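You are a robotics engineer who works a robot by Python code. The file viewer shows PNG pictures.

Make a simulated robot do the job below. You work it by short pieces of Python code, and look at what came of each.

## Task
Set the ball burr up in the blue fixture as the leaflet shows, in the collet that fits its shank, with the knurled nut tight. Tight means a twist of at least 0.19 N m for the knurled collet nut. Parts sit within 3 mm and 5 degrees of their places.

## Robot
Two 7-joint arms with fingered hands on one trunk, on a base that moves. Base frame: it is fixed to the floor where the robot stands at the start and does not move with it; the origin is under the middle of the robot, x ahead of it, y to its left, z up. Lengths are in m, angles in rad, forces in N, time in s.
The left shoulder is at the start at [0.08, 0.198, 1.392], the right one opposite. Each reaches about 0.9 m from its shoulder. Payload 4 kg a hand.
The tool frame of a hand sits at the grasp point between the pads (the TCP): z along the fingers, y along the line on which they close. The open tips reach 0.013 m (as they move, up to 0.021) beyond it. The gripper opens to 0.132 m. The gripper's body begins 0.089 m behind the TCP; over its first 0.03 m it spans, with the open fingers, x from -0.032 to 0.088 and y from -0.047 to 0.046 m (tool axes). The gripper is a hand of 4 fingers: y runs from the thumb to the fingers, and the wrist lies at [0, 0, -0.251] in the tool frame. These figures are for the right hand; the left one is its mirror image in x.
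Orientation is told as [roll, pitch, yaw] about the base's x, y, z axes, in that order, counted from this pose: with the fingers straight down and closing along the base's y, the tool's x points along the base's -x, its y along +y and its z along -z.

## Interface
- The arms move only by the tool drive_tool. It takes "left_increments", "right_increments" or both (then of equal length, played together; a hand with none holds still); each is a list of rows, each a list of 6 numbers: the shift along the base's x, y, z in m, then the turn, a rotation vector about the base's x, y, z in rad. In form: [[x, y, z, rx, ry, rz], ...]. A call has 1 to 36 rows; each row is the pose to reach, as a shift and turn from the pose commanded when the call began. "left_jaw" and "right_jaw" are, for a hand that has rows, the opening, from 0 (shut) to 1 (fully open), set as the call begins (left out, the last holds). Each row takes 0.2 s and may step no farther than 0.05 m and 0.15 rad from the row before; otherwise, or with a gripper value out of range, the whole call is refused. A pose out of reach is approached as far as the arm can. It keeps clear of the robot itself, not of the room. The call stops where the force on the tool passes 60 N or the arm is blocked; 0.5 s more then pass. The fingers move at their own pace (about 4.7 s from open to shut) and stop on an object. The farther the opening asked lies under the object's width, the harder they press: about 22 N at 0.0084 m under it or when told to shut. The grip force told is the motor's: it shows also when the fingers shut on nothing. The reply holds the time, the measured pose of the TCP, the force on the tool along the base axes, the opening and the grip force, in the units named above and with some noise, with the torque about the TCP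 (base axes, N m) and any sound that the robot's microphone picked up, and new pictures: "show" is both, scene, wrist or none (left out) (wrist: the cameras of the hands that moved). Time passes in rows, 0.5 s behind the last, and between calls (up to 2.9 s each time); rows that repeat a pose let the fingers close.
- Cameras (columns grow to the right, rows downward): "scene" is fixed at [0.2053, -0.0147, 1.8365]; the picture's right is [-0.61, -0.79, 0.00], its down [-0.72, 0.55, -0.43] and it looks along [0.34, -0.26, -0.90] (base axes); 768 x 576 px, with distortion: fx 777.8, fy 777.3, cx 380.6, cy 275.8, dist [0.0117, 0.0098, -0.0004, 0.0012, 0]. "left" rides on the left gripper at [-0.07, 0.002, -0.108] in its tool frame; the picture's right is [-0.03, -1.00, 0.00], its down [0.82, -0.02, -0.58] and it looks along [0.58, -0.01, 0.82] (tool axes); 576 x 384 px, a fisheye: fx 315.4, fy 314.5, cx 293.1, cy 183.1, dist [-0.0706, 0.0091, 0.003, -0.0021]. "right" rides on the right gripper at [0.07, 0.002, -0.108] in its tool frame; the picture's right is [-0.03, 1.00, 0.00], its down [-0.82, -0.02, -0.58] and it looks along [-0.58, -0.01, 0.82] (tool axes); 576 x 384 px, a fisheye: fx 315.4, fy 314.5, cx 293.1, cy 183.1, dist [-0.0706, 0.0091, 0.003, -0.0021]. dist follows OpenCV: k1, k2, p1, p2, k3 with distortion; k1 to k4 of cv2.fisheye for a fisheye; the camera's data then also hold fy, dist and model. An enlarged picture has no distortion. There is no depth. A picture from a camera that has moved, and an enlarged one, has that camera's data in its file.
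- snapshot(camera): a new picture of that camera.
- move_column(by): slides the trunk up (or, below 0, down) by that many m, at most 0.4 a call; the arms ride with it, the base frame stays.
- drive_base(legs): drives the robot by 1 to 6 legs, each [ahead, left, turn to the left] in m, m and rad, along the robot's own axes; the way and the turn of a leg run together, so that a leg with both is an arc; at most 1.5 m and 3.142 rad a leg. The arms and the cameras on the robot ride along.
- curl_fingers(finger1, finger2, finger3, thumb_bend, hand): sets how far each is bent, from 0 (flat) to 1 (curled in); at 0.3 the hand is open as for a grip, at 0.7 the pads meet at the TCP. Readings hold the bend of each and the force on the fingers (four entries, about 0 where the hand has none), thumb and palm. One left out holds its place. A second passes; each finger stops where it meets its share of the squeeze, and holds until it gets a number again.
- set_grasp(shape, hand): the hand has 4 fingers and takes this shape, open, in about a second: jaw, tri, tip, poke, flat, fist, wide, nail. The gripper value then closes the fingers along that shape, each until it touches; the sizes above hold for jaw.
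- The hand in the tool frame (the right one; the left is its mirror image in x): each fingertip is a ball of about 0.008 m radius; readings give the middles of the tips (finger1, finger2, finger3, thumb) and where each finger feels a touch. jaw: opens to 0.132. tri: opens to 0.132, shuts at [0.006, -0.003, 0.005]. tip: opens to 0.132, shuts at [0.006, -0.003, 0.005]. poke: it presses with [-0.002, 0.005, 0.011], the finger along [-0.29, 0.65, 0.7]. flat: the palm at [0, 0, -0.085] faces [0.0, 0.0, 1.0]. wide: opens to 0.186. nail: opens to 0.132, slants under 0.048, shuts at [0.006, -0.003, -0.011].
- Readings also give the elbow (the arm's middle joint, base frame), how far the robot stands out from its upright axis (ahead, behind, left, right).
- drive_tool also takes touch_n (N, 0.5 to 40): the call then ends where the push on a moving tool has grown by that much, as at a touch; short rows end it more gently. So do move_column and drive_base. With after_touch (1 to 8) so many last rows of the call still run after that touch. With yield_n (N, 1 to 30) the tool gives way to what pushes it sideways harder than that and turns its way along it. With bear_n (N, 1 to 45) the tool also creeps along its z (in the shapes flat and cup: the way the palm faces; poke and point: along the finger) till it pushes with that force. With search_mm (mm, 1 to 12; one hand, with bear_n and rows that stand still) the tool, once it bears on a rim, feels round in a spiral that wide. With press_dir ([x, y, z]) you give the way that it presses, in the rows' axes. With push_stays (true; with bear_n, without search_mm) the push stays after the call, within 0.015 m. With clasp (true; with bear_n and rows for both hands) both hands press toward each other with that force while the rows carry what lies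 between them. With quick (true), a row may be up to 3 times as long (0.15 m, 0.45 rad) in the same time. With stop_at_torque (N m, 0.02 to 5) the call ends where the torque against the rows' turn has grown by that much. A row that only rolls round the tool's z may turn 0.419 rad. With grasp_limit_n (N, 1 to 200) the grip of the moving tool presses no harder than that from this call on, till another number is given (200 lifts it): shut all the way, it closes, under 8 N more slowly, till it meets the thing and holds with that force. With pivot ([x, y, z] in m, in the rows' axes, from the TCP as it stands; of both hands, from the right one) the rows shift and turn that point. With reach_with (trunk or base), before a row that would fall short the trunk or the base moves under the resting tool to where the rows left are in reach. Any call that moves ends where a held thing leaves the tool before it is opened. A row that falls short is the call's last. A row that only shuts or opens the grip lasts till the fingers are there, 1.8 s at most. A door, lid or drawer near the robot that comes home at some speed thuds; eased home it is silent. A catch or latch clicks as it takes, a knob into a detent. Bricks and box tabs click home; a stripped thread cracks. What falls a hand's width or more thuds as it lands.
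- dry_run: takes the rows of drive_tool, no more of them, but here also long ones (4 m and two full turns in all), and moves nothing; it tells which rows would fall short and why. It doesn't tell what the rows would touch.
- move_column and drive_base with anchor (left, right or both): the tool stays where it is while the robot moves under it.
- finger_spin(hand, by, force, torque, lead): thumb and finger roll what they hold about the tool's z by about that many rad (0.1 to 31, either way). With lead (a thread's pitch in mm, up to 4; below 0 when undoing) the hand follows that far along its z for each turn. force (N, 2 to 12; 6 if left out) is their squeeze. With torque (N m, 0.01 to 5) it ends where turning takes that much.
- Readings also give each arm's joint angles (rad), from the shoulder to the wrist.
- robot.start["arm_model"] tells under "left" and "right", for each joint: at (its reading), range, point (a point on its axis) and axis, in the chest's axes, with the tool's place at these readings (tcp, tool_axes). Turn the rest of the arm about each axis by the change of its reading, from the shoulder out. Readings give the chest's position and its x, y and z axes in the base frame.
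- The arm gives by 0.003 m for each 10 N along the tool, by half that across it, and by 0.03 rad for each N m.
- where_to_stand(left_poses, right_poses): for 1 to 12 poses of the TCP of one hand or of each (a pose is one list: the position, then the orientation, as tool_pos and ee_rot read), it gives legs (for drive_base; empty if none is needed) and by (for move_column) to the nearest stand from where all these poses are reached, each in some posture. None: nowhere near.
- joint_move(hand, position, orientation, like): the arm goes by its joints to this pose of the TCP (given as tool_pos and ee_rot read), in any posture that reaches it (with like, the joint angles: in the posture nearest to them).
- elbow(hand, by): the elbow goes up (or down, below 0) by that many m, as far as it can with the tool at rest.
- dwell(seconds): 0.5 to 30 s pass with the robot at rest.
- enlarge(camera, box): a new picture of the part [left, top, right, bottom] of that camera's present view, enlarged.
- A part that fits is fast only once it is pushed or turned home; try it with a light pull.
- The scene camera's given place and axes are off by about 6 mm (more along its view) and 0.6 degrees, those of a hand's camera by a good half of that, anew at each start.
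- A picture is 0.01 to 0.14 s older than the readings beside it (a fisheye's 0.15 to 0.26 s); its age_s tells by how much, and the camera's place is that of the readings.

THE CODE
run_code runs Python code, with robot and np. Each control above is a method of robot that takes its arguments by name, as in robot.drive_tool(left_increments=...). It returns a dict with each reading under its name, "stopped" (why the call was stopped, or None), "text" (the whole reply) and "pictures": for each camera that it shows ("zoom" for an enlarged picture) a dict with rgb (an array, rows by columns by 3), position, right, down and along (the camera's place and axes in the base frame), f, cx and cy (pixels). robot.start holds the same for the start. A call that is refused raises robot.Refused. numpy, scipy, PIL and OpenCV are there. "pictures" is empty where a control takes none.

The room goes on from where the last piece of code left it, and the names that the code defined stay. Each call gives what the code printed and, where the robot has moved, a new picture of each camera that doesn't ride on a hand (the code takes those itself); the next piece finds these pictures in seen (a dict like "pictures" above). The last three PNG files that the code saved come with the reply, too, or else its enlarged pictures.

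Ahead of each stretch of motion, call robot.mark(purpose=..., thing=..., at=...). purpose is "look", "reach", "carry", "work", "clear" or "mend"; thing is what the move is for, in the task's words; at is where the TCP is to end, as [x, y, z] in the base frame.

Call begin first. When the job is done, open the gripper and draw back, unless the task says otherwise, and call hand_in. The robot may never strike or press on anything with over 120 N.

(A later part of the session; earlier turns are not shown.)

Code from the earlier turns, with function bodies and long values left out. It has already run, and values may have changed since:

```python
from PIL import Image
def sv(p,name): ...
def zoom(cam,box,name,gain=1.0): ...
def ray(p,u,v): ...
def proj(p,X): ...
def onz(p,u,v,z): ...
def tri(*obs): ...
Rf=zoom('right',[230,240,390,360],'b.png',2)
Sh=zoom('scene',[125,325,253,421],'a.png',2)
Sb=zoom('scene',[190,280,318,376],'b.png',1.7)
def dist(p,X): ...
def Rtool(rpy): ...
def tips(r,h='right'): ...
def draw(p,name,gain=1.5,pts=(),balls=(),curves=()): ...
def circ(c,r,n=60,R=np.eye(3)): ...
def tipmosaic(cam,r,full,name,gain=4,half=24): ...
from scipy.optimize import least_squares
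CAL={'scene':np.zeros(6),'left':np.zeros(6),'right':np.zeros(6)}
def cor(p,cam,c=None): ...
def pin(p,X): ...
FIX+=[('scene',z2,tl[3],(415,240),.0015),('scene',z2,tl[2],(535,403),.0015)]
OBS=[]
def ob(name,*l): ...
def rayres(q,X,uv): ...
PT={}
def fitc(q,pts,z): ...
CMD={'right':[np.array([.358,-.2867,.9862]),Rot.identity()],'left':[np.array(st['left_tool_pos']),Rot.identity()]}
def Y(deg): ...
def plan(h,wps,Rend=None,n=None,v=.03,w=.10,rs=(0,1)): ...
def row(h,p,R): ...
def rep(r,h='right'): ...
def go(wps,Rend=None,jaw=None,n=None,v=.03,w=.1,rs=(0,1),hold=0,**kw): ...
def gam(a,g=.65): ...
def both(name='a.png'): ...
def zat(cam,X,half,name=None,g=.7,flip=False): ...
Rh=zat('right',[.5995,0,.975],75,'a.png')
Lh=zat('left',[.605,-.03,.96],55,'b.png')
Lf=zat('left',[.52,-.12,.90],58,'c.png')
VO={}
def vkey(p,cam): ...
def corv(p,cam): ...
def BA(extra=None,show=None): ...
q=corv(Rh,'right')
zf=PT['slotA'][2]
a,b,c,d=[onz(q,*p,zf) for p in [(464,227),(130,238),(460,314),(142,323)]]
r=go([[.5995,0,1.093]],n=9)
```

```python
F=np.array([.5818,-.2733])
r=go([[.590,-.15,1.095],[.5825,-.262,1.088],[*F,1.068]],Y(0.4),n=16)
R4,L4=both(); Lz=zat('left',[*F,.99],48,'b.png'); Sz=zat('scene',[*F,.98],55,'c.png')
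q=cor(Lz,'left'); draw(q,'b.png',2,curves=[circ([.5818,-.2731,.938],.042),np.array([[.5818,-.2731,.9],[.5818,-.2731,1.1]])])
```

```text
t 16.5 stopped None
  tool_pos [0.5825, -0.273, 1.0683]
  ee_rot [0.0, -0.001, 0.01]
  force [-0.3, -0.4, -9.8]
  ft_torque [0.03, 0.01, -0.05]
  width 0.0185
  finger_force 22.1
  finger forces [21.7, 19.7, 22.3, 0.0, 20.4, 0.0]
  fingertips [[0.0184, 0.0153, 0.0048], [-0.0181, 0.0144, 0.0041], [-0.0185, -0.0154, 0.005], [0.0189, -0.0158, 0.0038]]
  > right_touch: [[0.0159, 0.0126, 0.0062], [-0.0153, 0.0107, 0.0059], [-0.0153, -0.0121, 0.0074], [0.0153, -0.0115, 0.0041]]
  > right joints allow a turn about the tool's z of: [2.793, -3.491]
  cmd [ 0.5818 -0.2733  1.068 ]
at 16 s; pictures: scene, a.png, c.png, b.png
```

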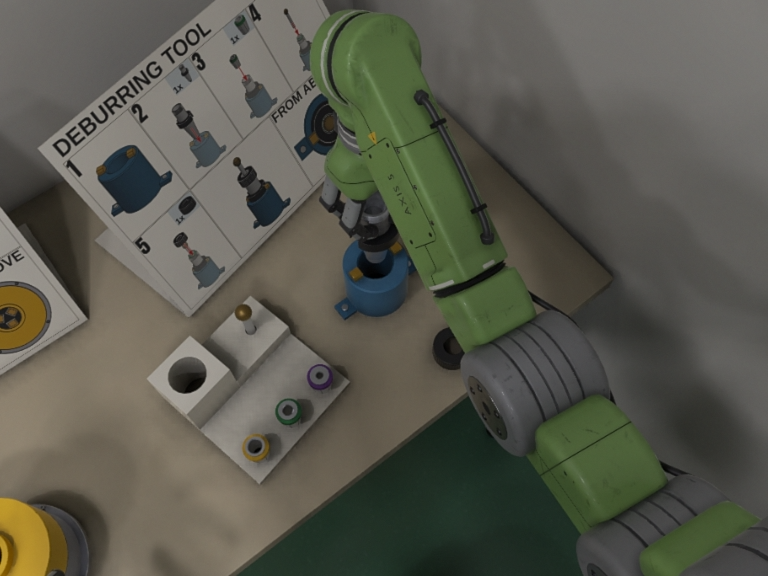

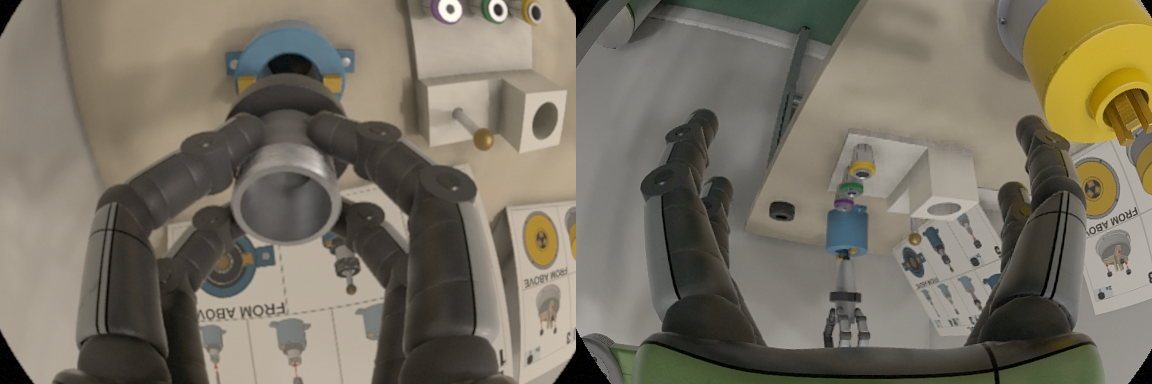

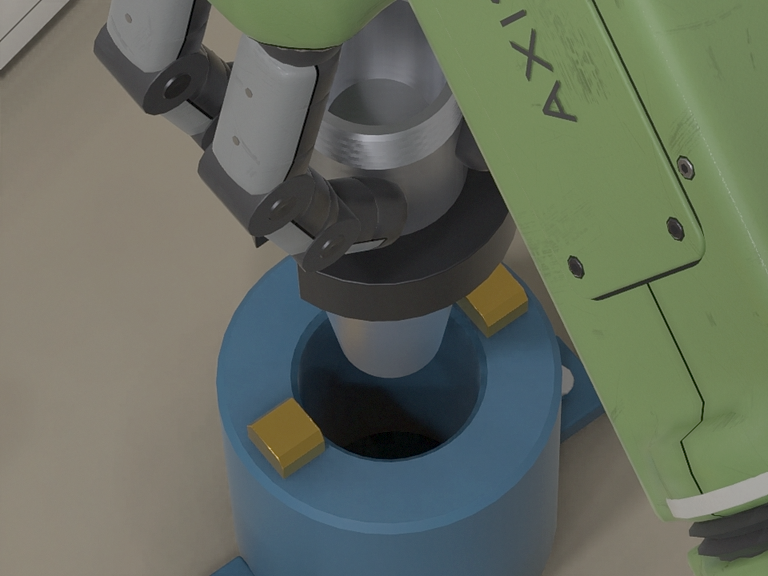

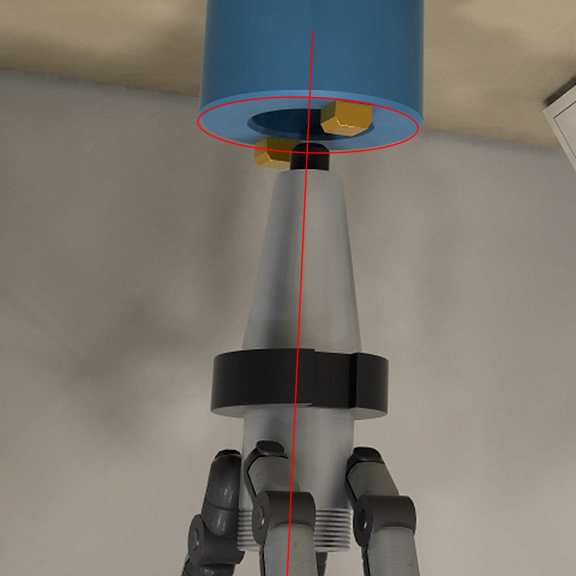

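```python
Rb4=zat('right',[.622,-.098,.92],55,'a.png'); Rf4=zat('right',[*F,.92],75,'b.png'); Rc4=robot.enlarge(camera='right',box=[420,0,530,40])['pictures']['zoom']; Image.fromarray(gam(Rc4['rgb'])).save('c.png')
```

```text
at 16 s; pictures: a.png, b.png, c.png
```

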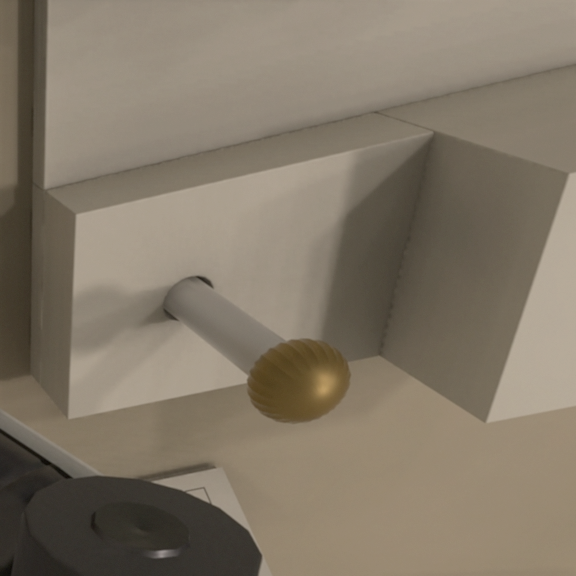

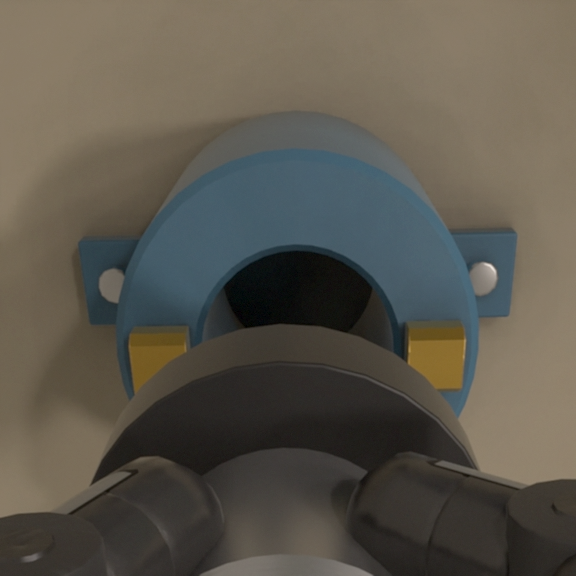

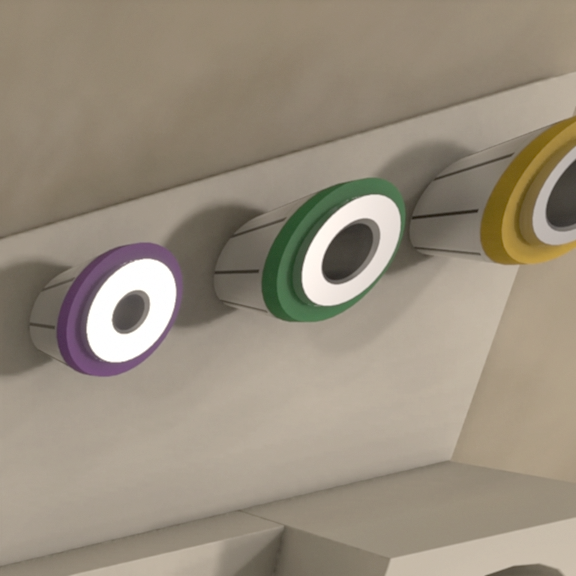

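```python
ob('ball',('right',Rb4,298.5,380));ob('bblk',('right',Rb4,76,211));ob('blkB',('right',Rb4,569,172));ob('blkA',('right',Rb4,487,422))
ob('ear+nt',('right',Rf4,516,234));ob('ear+ft',('right',Rf4,510,316));ob('ear-nt',('right',Rf4,79,242));ob('key+',('right',Rf4,436,361));ob('bolt+',('right',Rf4,482,279))
ob('green',('right',Rc4,351,250));ob('purple',('right',Rc4,131,311))
OBS[:]=[o for o in OBS if not (o[0] in('key+','key-','hole') and o[2] is Rf)]
ob('key+',('right',Rf,391.5,398));ob('key-',('right',Rf,181,402));ob('hole',('right',Rf,284,376))
BA(show=['ball','green','hole','key+','key-','nut','ear+nt','ear-nt','ear+nb','htop','bblk'])
```

```text
ball [ 0.6219 -0.0972  0.9509] [0.0006 0.0006 0.0008] [0.11, 0.35, 0.3]
bblk [ 0.5955 -0.1386  0.8936] [0.0006 0.0005 0.0008] [0.33, 0.1, 0.22, 0.69]
ear+nb [ 0.5703 -0.2089  0.8599] [0.0007 0.0006 0.0009] [0.12, 0.3, 0.41]
ear+nt [ 0.5704 -0.2091  0.8668] [0.0006 0.0005 0.0008] [0.07, 0.27, 0.18]
ear-nt [ 0.5704 -0.3359  0.8668] [0.0008 0.0007 0.0009] [0.28, 0.07, 0.3]
green [ 0.4989 -0.0736  0.9089] [0.0004 0.0005 0.0006] [0.07, 0.54, 0.22, 0.46]
hole [ 0.5819 -0.2723  0.9385] [0.0007 0.0006 0.0008] [0.08, 0.65, 0.87]
htop [0.5994 0.0003 1.0002] [0.0005 0.0006 0.0007] [0.62, 1.29, 1.05, 0.38]
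key+ [ 0.5817 -0.2406  0.9471] [0.0006 0.0005 0.0007] [0.17, 0.32, 0.05, 0.26]
key- [ 0.5818 -0.304   0.9471] [0.0008 0.0006 0.0007] [0.19, 0.42, 0.41]
nut [ 0.4471 -0.2952  0.8828] [0.0006 0.0006 0.0009] [0.16, 0.13, 0.07]
{'scene': array([-0.0038,  0.0003,  0.001 ,  0.0056, -0.0133,  0.0069]), 'left': array([ 0.001 ,  0.0007, -0.0001,  0.0011,  0.0018, -0.0007]), 'right': array([ 0.0023, -0.004 ,  0.0038,  0.0007,  0.0014,  0.0063])} 40.32413198603467 [0.0005 0.0005 0.0006 0.0023 0.0021 0.0015]
[0.55, 1.38, 1.01, 0.49, 0.09, 0.95, 0.71, 1.07, 0.78, 0.46, 0.49, 1.35]
[array([-0.0001, -0.0001,  0.0001]), array([-0.0001,  0.0002, -0.0001]), array([0.0003, 0.    , 0.0004]), array([0.0001, 0.0003, 0.0003]), array([-0.0001, -0.0006, -0.0009])]
at 16 s; pictures: none, as the robot has not moved
```

```python
F=np.array([.5815,-.2727])
r=go([[*F,.998]],n=6)
r=go([[*F,.976]],n=9,touch_n=8)
Lz=zat('left',[*F,.96],32,'b.png'); Sz=zat('scene',[*F,.95],48,'c.png')
```

```text
t 18.2 stopped None
  tool_pos [0.5829, -0.274, 0.9981]
  ee_rot [0.002, 0.001, 0.008]
  force [-0.8, 0.8, -10.6]
  ft_torque [-0.03, 0.0, -0.01]
  width 0.0186
  finger_force 22.1
  finger forces [21.7, 20.0, 23.4, 0.1, 21.9, 0.0]
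  fingertips [[0.0184, 0.0153, 0.0048], [-0.0181, 0.0144, 0.0041], [-0.0185, -0.0154, 0.005], [0.0189, -0.0158, 0.0038]]
  > right_touch: [[0.0146, 0.0126, 0.0061], [-0.0146, 0.0109, 0.0059], [-0.0153, -0.0126, 0.0069], [0.0161, -0.0121, 0.0037]]
  > right joints allow a turn about the tool's z of: [2.793, -3.665]
  cmd [ 0.5815 -0.2727  0.998 ]
t 20.6 stopped stopped in row 9 (right hand): the force on the tool changed by as much as was asked; the commanded pose now lies on the row's line, as far along as the tool got
  tool_pos [0.5825, -0.2725, 0.9838]
  ee_rot [0.002, 0.001, 0.008]
  force [0.5, 0.2, -8.2]
  ft_torque [0.02, -0.04, 0.03]
  width 0.0186
  finger_force 22.3
  finger forces [23.3, 20.6, 24.3, 0.0, 22.3, 0.0]
  fingertips [[0.0184, 0.0153, 0.0048], [-0.0175, 0.0141, 0.0048], [-0.0185, -0.0154, 0.005], [0.0189, -0.0158, 0.0038]]
  > right_touch: [[0.0157, 0.0123, 0.0073], [-0.015, 0.0116, 0.0061], [-0.0151, -0.0115, 0.0067], [0.016, -0.0119, 0.0036]]
  > right joints allow a turn about the tool's z of: [2.618, -3.665]
  > stopped in row 9 (right hand): the force on the tool changed by as much as was asked; the commanded pose now lies on the row's line, as far along as the tool got
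  cmd [ 0.5825 -0.2725  0.9838]
at 21 s; pictures: scene, b.png, c.png
```

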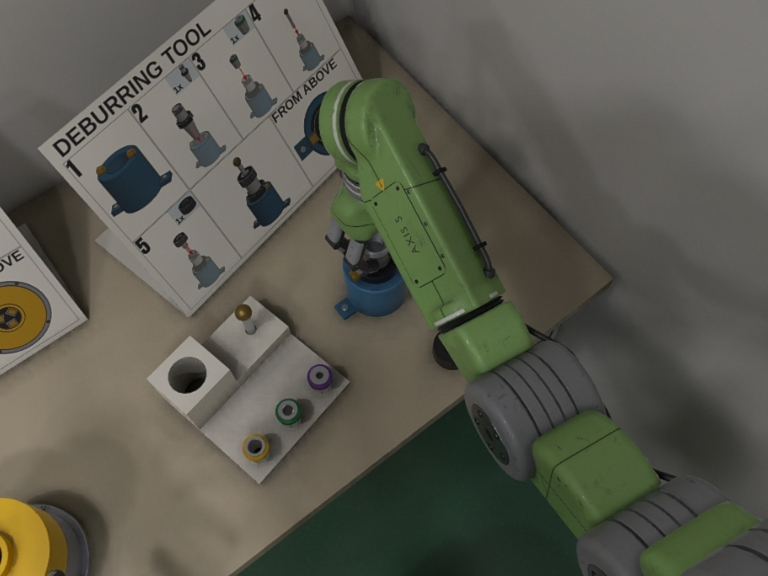

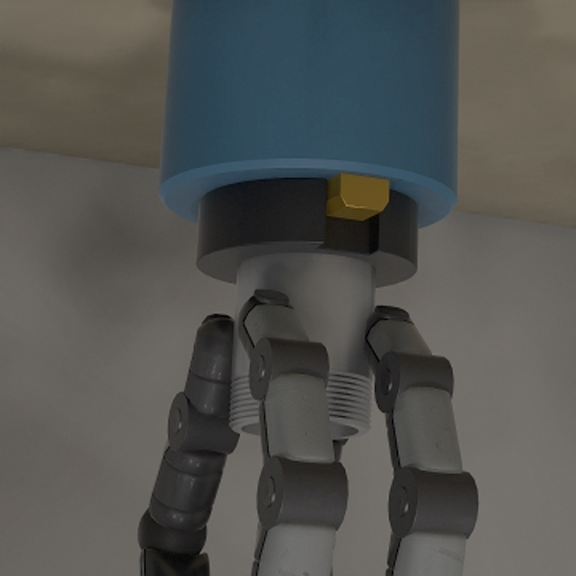

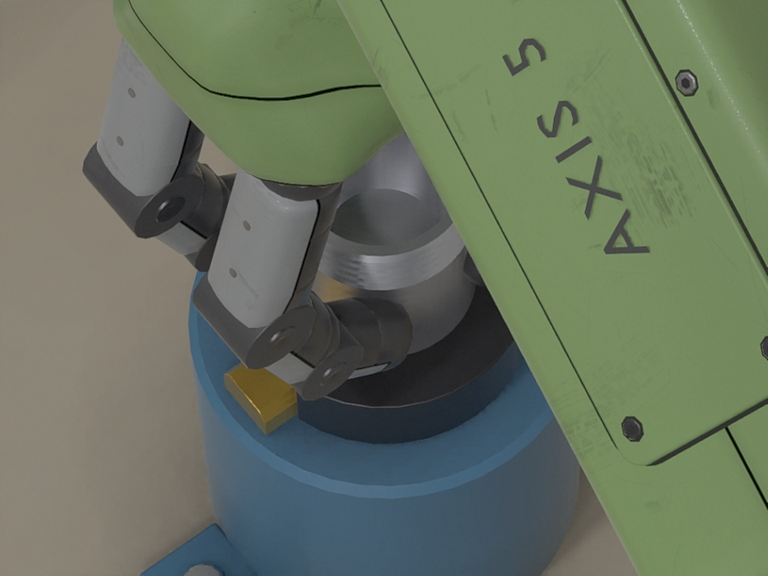

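```python
robot.mark(purpose='work',thing='tool holder',at=[.582,-.2727,.982])
CMD['right'][0]=np.array([*F,.9835])
r=go([[*F,.978]],n=2,hold=2)
Lz=zat('left',[*F,.96],32,'b.png')
```

```text
t 21.9 stopped None
  tool_pos [0.5824, -0.2725, 0.9836]
  ee_rot [0.002, -0.003, 0.008]
  force [-3.3, -0.8, 3.8]
  ft_torque [0.04, -0.01, -0.02]
  width 0.0186
  finger_force 21.6
  finger forces [24.6, 20.7, 25.1, 0.1, 23.9, 0.1]
  fingertips [[0.0184, 0.0153, 0.0048], [-0.0171, 0.0142, 0.0032], [-0.0185, -0.0154, 0.005], [0.0189, -0.0158, 0.0038]]
  > right_mean force: [-2.39, -0.72, 2.34]
  > right_touch: [[0.0151, 0.0117, 0.0075], [-0.0152, 0.01, 0.0062], [-0.0154, -0.0131, 0.0071], [0.0158, -0.0123, 0.0034]]
  > right joints allow a turn about the tool's z of: [2.618, -3.665]
  cmd [ 0.5815 -0.2727  0.978 ]
at 22 s; pictures: scene, b.png
```

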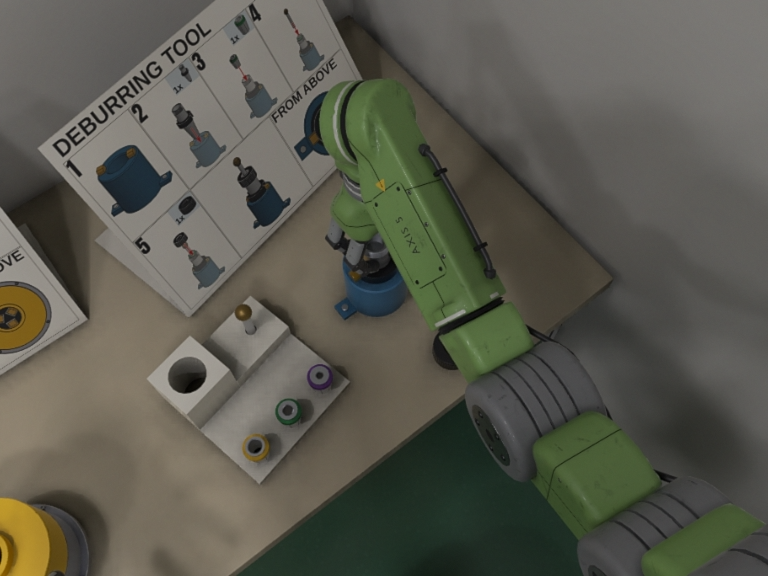

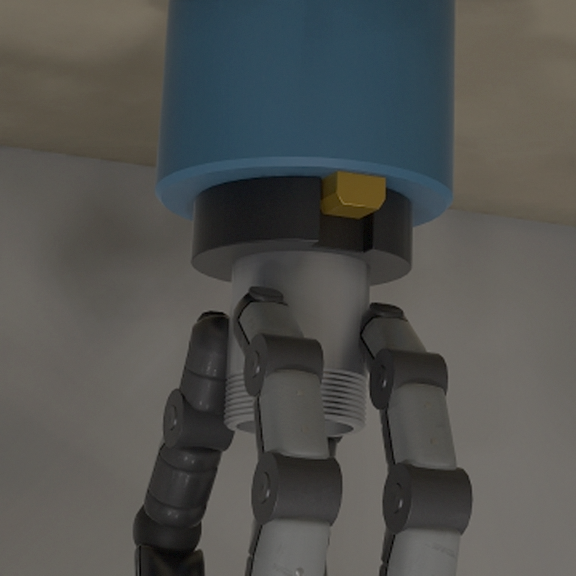

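```python
robot.mark(purpose='clear',thing='tool holder',at=[*F,1.03])
r=go([[*F,.983]],jaw=.36,n=2,hold=3)
assert r['right_width']>.036
G=np.array([.4987,-.0738])
robot.mark(purpose='reach',thing='green collet',at=[*G,.907])
r=go([[*F,1.015],[.572,-.25,1.035],[.525,-.14,1.01],[*G,.945]],Y(0),n=14)
R5,L5=both(); Rg=zat('right',[*G,.895],55,'b.png'); Lg=zat('left',[*G,.905],40,'c.png')
```

```text
t 23.9 stopped None
  tool_pos [0.582, -0.271, 0.9817]
  ee_rot [0.0, 0.001, 0.01]
  force [0.1, -0.8, 1.1]
  ft_torque [0.02, -0.03, 0.0]
  width 0.0487
  finger_force 0.0
  finger forces [0.0, 0.0, 0.0, 0.1, 0.1, 0.0]
  fingertips [[0.018, 0.0311, 0.0046], [-0.0192, 0.0321, 0.0051], [-0.0183, -0.0318, 0.0055], [0.0183, -0.0315, 0.0053]]
  > right_mean force: [-0.21, -0.11, 0.17]
  > right joints allow a turn about the tool's z of: [2.618, -3.665]
  cmd [ 0.5815 -0.2727  0.983 ]
t 27.9 stopped None
  tool_pos [0.4995, -0.0726, 0.9437]
  ee_rot [0.003, 0.003, 0.0]
  force [-0.2, -0.8, 0.2]
  ft_torque [-0.04, 0.02, 0.03]
  width 0.0487
  finger_force 0.0
  finger forces [0.1, 0.0, 0.0, 0.0, 0.1, 0.1]
  fingertips [[0.018, 0.0311, 0.0046], [-0.0192, 0.0321, 0.0051], [-0.0183, -0.0318, 0.0055], [0.0183, -0.0315, 0.0053]]
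  > right joints allow a turn about the tool's z of: [2.269, -4.189]
  cmd [ 0.4987 -0.0738  0.945 ]
at 28 s; pictures: scene, a.png, b.png, c.png
```

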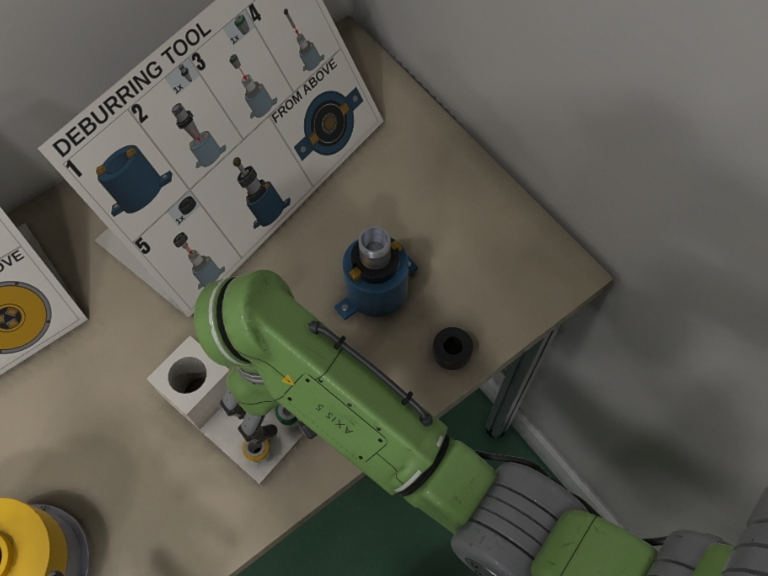

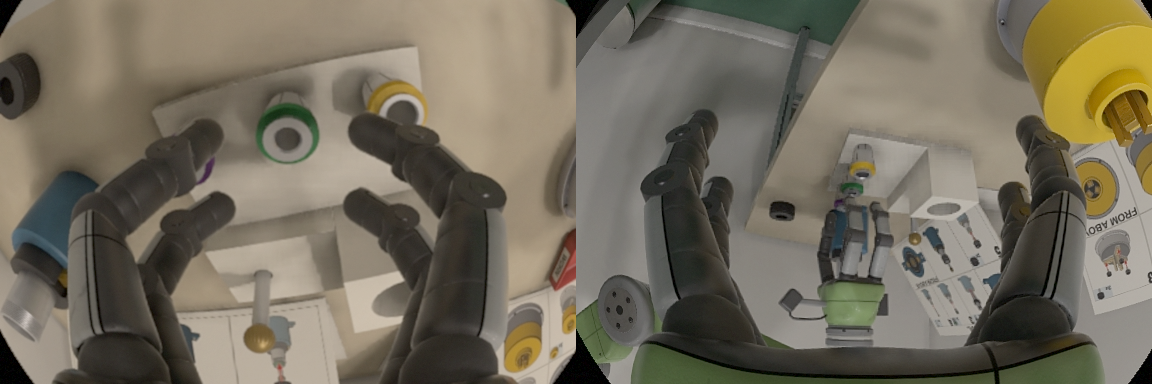

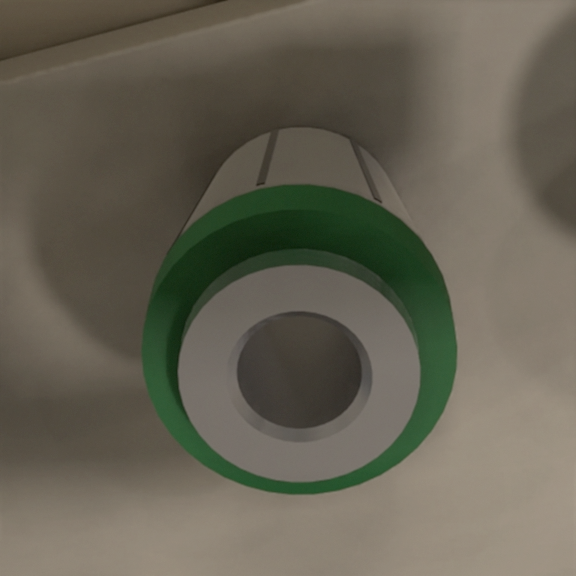

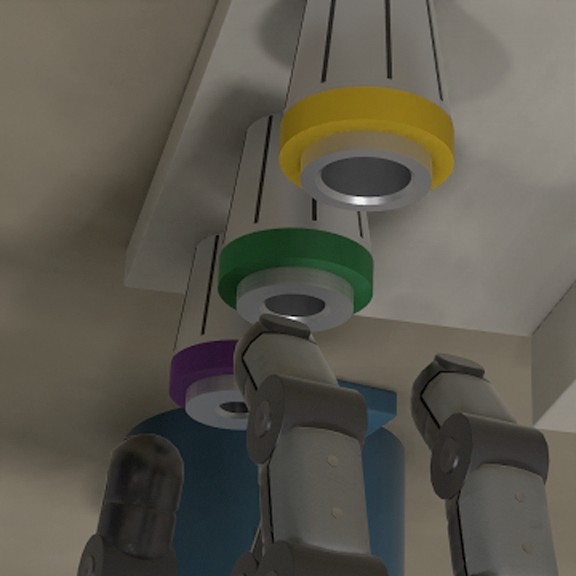

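```python
Rb5=zat('right',[.622,-.097,.927],55,'a.png'); Sh5=zat('scene',[*F,.97],48,'c.png')
q=cor(Rg,'right'); print('green top',fitc(q,[(179,372),(420,372),(300,265),(300,481)],.909),'bore',fitc(q,[(237,372),(362,372),(300,316),(300,429)],.908))
for z in (.905,.904): print(z,fitc(q,[(143,350),(457,350),(300,210),(300,493)],z))
q=cor(Lg,'left'); c=onz(q,295.5,305,.909);print(c)
draw(q,'b.png',2,curves=[circ([*c[:2],.909],.012),circ([*c[:2],.905],.0165),circ([*c[:2],.898],.0165)])
print(Rb5['f'],dist(cor(Rb5,'right'),[.622,-.097,.927]))
```

```text
green top (array([ 0.5002, -0.0733,  0.012 ]), np.float64(1.0096045338175291e-05)) bore (array([ 0.5002, -0.0733,  0.0063]), np.float64(1.9738023646693158e-05))
0.905 (array([ 0.5002, -0.0732,  0.016 ]), np.float64(3.620366121889068e-05))
0.904 (array([ 0.5007, -0.0733,  0.0161]), np.float64(3.645949548942637e-05))
[ 0.4979 -0.0722  0.909 ]
1245.7 0.2087611021963184
at 28 s; pictures: a.png, c.png, b.png
```

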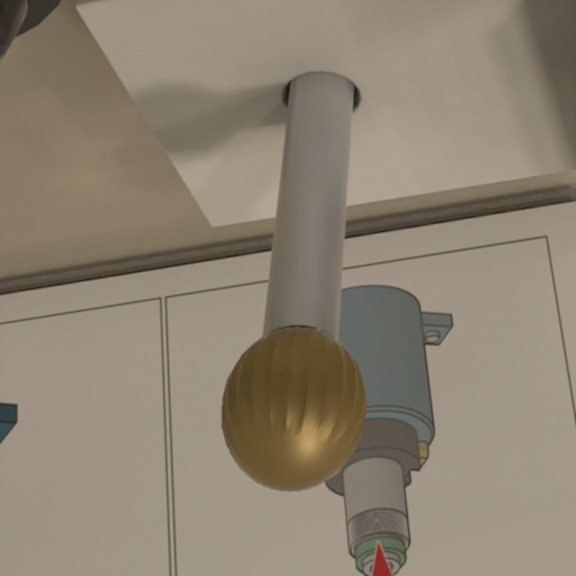

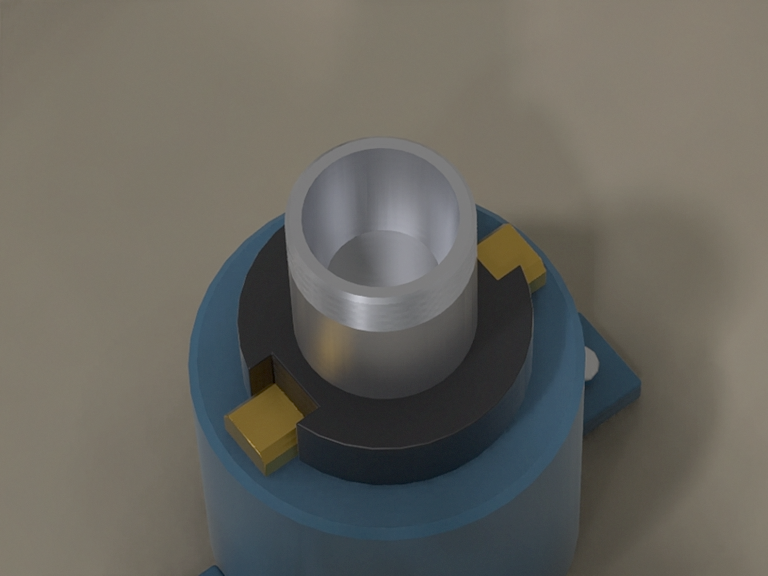

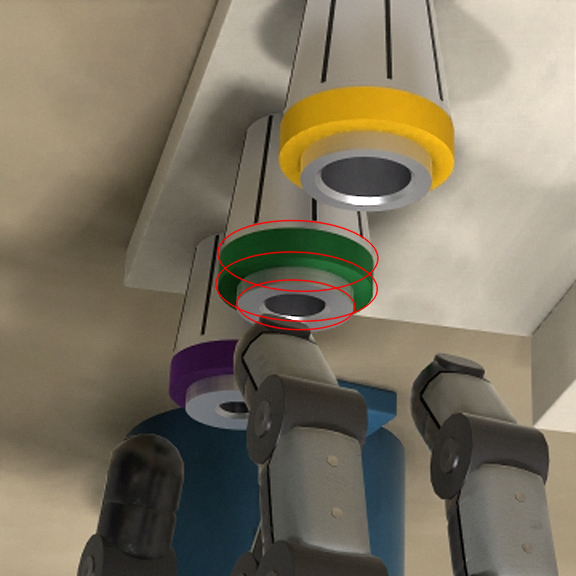

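```python
CMD['right'][0]=np.array([.4992,-.0728,.9440])
G=np.array([.4999,-.0733])
r=go([[*G,.9083]],jaw=.22,n=6)
r=go([[*G,.9083]],jaw=0,n=1,grasp_limit_n=10)
R6,L6=both(); Rg=zat('right',[*G,.90],65,'b.png'); Lg=zat('left',[*G,.905],35,'c.png')
```

```text
t 29.4 stopped None
  tool_pos [0.5009, -0.0743, 0.9083]
  ee_rot [0.003, 0.005, 0.0]
  force [1.0, 0.2, 0.3]
  ft_torque [-0.02, 0.01, -0.03]
  width 0.0286
  finger_force 0.1
  finger forces [0.0, 0.0, 0.0, 0.0, 0.1, 0.0]
  fingertips [[0.0176, 0.022, 0.0052], [-0.0183, 0.023, 0.0051], [-0.0182, -0.0211, 0.0054], [0.0178, -0.0221, 0.0054]]
  > right joints allow a turn about the tool's z of: [2.094, -4.189]
  cmd [ 0.4999 -0.0733  0.9083]
t 31.3 stopped None
  tool_pos [0.5008, -0.0745, 0.9079]
  ee_rot [0.003, 0.005, 0.0]
  force [-0.6, 0.3, 0.0]
  ft_torque [-0.03, 0.0, -0.02]
  width 0.0071
  finger_force 7.7
  finger forces [7.6, 6.7, 7.5, 0.1, 5.7, 0.0]
  fingertips [[0.0182, 0.0107, 0.0042], [-0.0179, 0.0067, 0.004], [-0.0176, -0.0074, 0.0049], [0.0187, -0.0103, 0.0051]]
  > right_mean force: [-0.1, -0.15, 0.08]
  > right_touch: [[0.0137, 0.0093, 0.0038], [-0.0146, 0.0044, 0.0041], [-0.0141, -0.0051, 0.0047], [0.013, -0.009, 0.0038]]
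  > right joints allow a turn about the tool's z of: [2.094, -4.189]
  cmd [ 0.4999 -0.0733  0.9083]
at 31 s; pictures: scene, a.png, b.png, c.png
```

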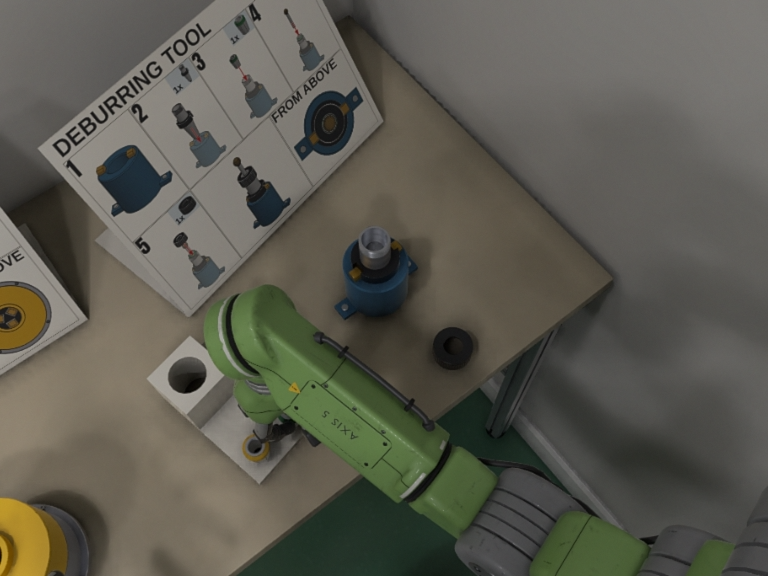

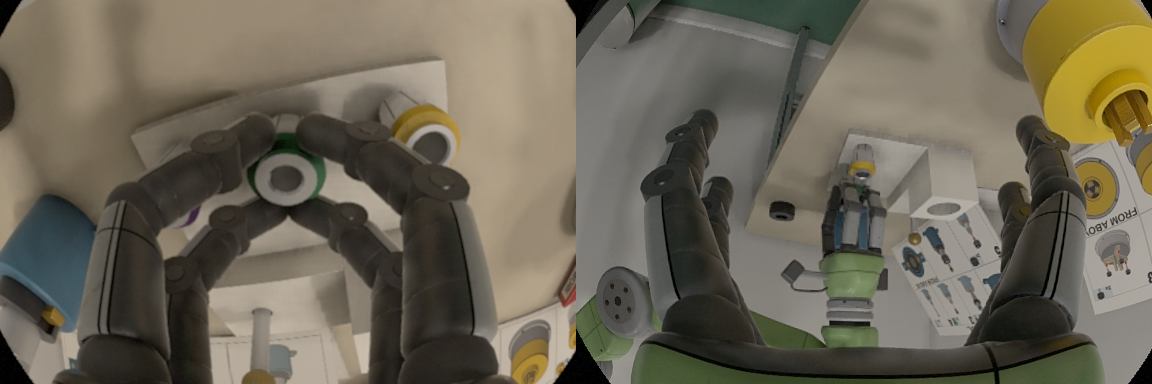

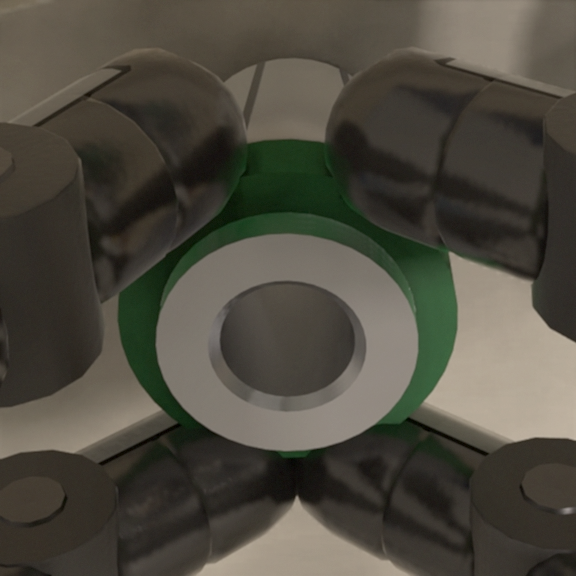

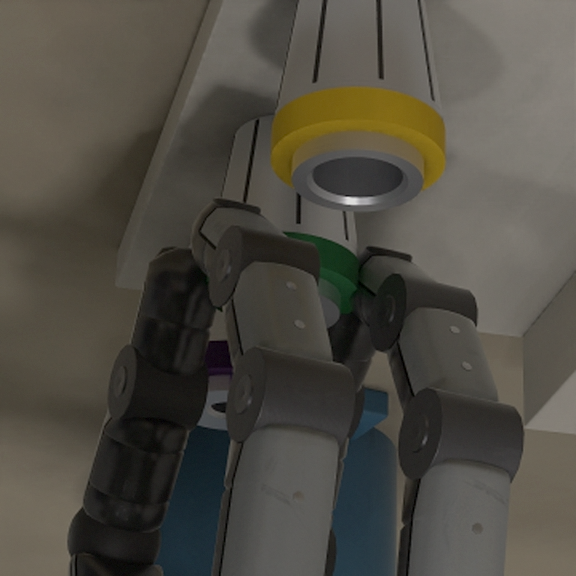

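```python
robot.mark(purpose='carry',thing='green collet',at=[*F,1.01])
CMD['right'][0]=np.array([.5005,-.0740,.9082])
F=np.array([.5818,-.2724])
r=go([[.5005,-.074,.935],[.502,-.078,.975],[.535,-.16,1.045],[.575,-.256,1.058],[*F,1.048]],n=16)
R7,L7=both(); Rg7=zat('right',[*F,1.015],70,'b.png'); Lz=zat('left',[*F,1.015],32,'c.png')
```

```text
t 35.7 stopped None
  tool_pos [0.5821, -0.2711, 1.0471]
  ee_rot [0.0, 0.002, 0.0]
  force [0.0, 0.6, -0.8]
  ft_torque [0.02, 0.01, -0.06]
  width 0.0069
  finger_force 9.8
  finger forces [10.6, 9.2, 10.9, 0.0, 8.5, 0.1]
  fingertips [[0.0182, 0.0107, 0.0042], [-0.0179, 0.0063, 0.0038], [-0.0183, -0.0075, 0.0049], [0.0196, -0.011, 0.0036]]
  > right_touch: [[0.013, 0.0077, 0.0035], [-0.0139, 0.0028, 0.005], [-0.0141, -0.0057, 0.0048], [0.015, -0.0081, 0.0041]]
  > right joints allow a turn about the tool's z of: [2.793, -3.665]
  cmd [ 0.5818 -0.2724  1.048 ]
at 36 s; pictures: scene, a.png, b.png, c.png
```

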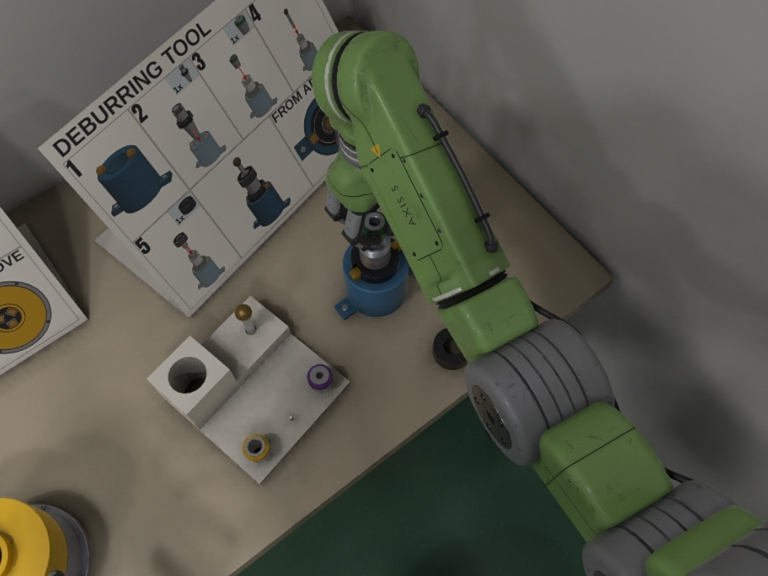

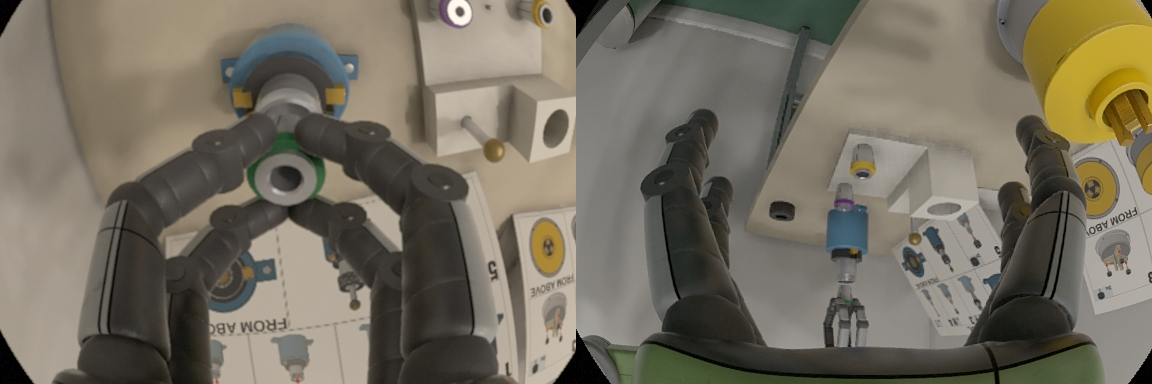

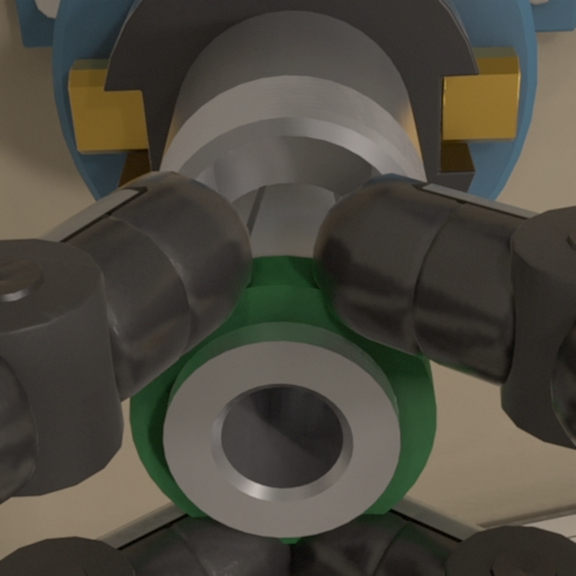

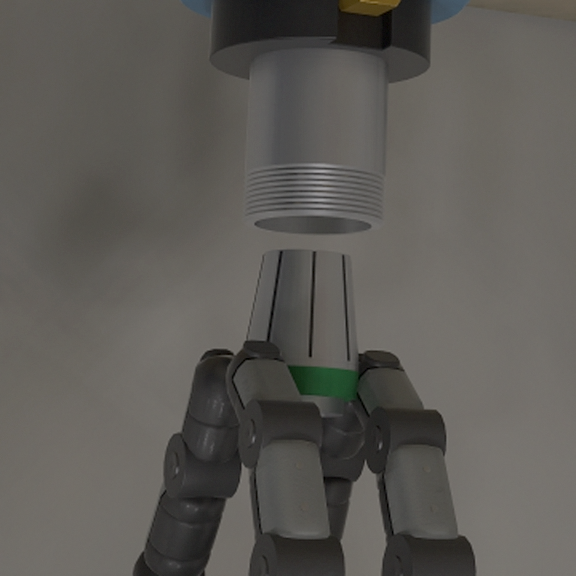

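```python
C=F+[.0014,.0002]
r=go([[*C,1.024]],n=3)
r=go([[*C,1.006]],n=10,touch_n=3)
Rg7=zat('right',[*F,1.0],70,'b.png'); Lz=zat('left',[*F,1.005],26,'c.png')
```

```text
t 36.7 stopped None
  tool_pos [0.5827, -0.2732, 1.0238]
  ee_rot [0.0, 0.002, 0.0]
  force [0.8, -0.7, -1.4]
  ft_torque [0.0, 0.05, 0.02]
  width 0.0069
  finger_force 10.6
  finger forces [10.7, 9.2, 10.9, 0.1, 8.4, 0.2]
  fingertips [[0.0182, 0.0107, 0.0042], [-0.0179, 0.0063, 0.0038], [-0.0183, -0.0075, 0.0049], [0.0196, -0.011, 0.0036]]
  > right_touch: [[0.0142, 0.0088, 0.0038], [-0.0142, 0.0026, 0.0037], [-0.0137, -0.0055, 0.0055], [0.0147, -0.0078, 0.0038]]
  > right joints allow a turn about the tool's z of: [2.793, -3.665]
  cmd [ 0.5832 -0.2722  1.024 ]
t 38.7 stopped stopped in row 7 (right hand): the force on the tool changed by as much as was asked; the commanded pose now lies on the row's line, as far along as the tool got
  tool_pos [0.5819, -0.2714, 1.0161]
  ee_rot [0.0, 0.002, 0.002]
  force [0.9, 0.5, -1.1]
  ft_torque [0.0, -0.04, 0.02]
  width 0.007
  finger_force 10.3
  finger forces [11.3, 9.7, 12.6, 0.0, 8.9, 0.0]
  fingertips [[0.0182, 0.0107, 0.0042], [-0.0179, 0.0063, 0.0038], [-0.0176, -0.007, 0.0047], [0.0196, -0.011, 0.0036]]
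  > right_touch: [[0.0137, 0.0074, 0.0045], [-0.0149, 0.0029, 0.0034], [-0.0148, -0.0047, 0.0049], [0.0146, -0.0078, 0.0043]]
  > right joints allow a turn about the tool's z of: [2.793, -3.665]
  > stopped in row 7 (right hand): the force on the tool changed by as much as was asked; the commanded pose now lies on the row's line, as far along as the tool got
  cmd [ 0.5819 -0.2714  1.0161]
at 39 s; pictures: scene, b.png, c.png
```

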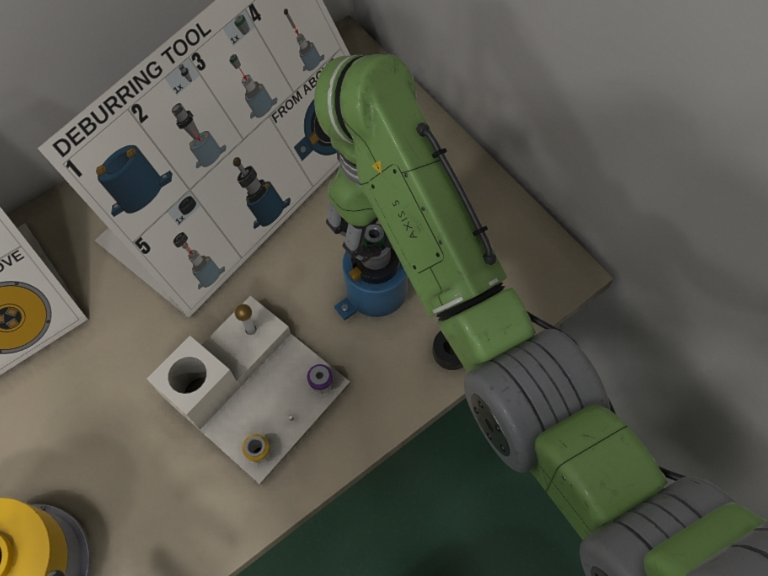

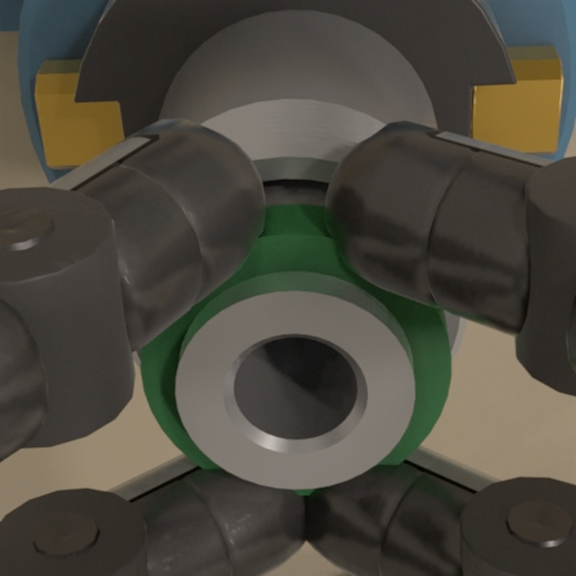

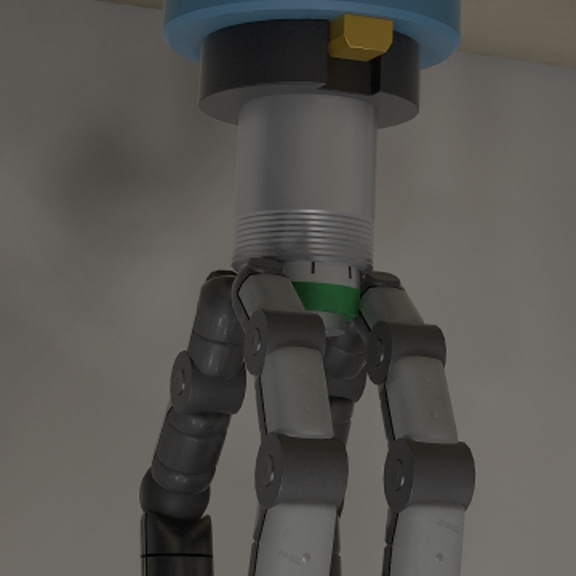

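```python
robot.mark(purpose='clear',thing='green collet',at=[*F,1.03])
CMD['right'][0]=np.array([.5825,-.2722,1.0161])
r=go([[.5825,-.2722,1.0161]],jaw=.3,n=1)
Rg7=zat('right',[*F,1.0],70,'b.png'); Lz=zat('left',[*F,1.005],26,'c.png')
```

```text
t 40.2 stopped None
  tool_pos [0.5816, -0.2714, 1.0163]
  ee_rot [0.0, 0.002, 0.0]
  force [-0.2, -0.5, 0.1]
  ft_torque [-0.03, 0.0, -0.01]
  width 0.0413
  finger_force 0.1
  finger forces [0.1, 0.1, 0.0, 0.0, 0.0, 0.1]
  fingertips [[0.0178, 0.0279, 0.0048], [-0.0183, 0.0277, 0.0053], [-0.018, -0.0285, 0.0048], [0.0189, -0.0281, 0.0049]]
  > right_mean force: [-0.14, 0.02, 0.05]
  > right joints allow a turn about the tool's z of: [2.793, -3.665]
  cmd [ 0.5825 -0.2722  1.0161]
at 40 s; pictures: scene, b.png, c.png
```

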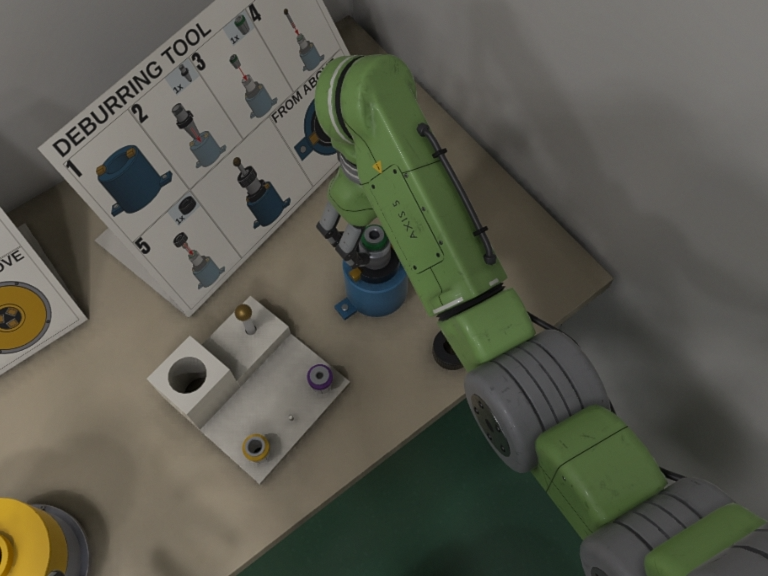

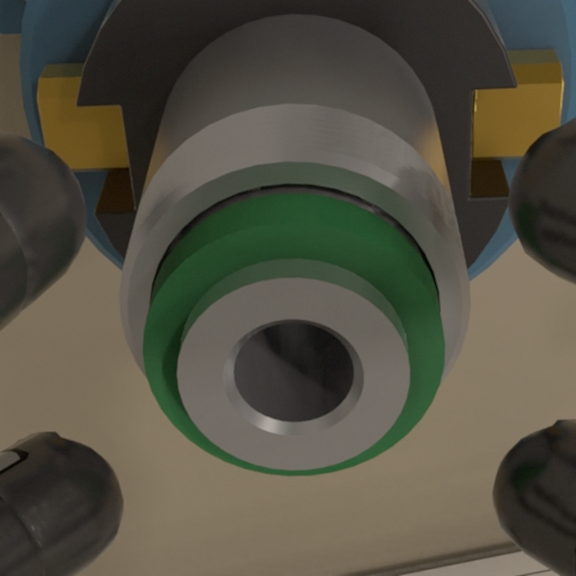

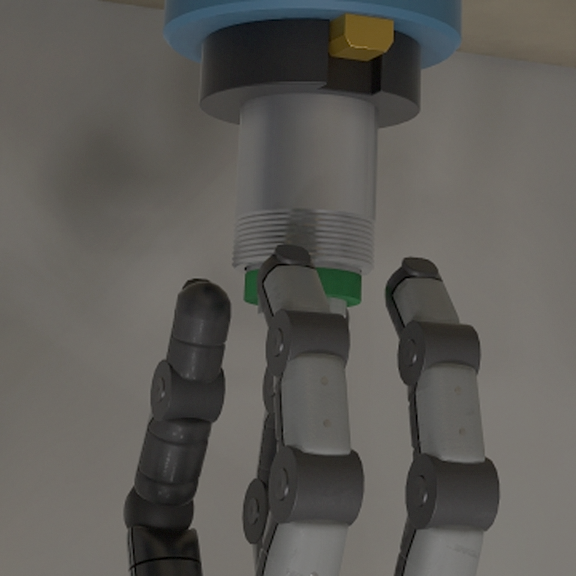

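```python
q=corv(Rh,'right')
for z in (.968,.970,.972,.974): print('floor',z,fitc(q,[(228,315),(250,358),(300,375),(345,358),(368,322)],z))
q=cor(Rg7,'right')
for z in (1.010,1.011,1.012,1.013): print('collet top',z,fitc(q,[(177,373),(410,371),(294,277),(294,470)],z))
B=np.array([.6222+.018,-.0972])
robot.mark(purpose='reach',thing='ball burr',at=[*B,.938])
r=go([[.5825,-.2722,1.032],[.590,-.25,1.042],[.63,-.128,1.012],[*B,.98]],jaw=.25,n=11)
R8,L8=both(); Rb8=zat('right',[.622,-.097,.94],65,'b.png'); Lb8=zat('left',[.622,-.097,.96],28,'c.png')
```

```text
floor 0.968 (array([0.6003, 0.0025, 0.0126]), np.float64(0.00014552736587528786))
floor 0.97 (array([0.6   , 0.0017, 0.0124]), np.float64(0.0001439110366699449))
floor 0.972 (array([0.5997, 0.001 , 0.0123]), np.float64(0.0001422947074749669))
floor 0.974 (array([0.5994, 0.0002, 0.0122]), np.float64(0.0001406783782783045))
collet top 1.01 (array([ 0.5857, -0.2724,  0.0125]), np.float64(1.5272442159106406e-05))
collet top 1.011 (array([ 0.585 , -0.2724,  0.0124]), np.float64(1.5131948589663241e-05))
collet top 1.012 (array([ 0.5844, -0.2723,  0.0123]), np.float64(1.4991455019217406e-05))
collet top 1.013 (array([ 0.5837, -0.2723,  0.0121]), np.float64(1.4850961452489084e-05))
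t 43.4 stopped None
  tool_pos [0.6394, -0.0979, 0.9797]
  ee_rot [0.0, 0.002, 0.0]
  force [0.1, -0.9, 0.5]
  ft_torque [-0.02, 0.0, -0.02]
  width 0.0328
  finger_force 0.1
  finger forces [0.0, 0.0, 0.0, 0.1, 0.0, 0.0]
  fingertips [[0.0179, 0.0239, 0.005], [-0.0176, 0.0231, 0.0046], [-0.0178, -0.0252, 0.0069], [0.0188, -0.0251, 0.0057]]
  > right joints allow a turn about the tool's z of: [2.094, -4.189]
  cmd [ 0.6402 -0.0972  0.98  ]
at 43 s; pictures: scene, a.png, b.png, c.png
```

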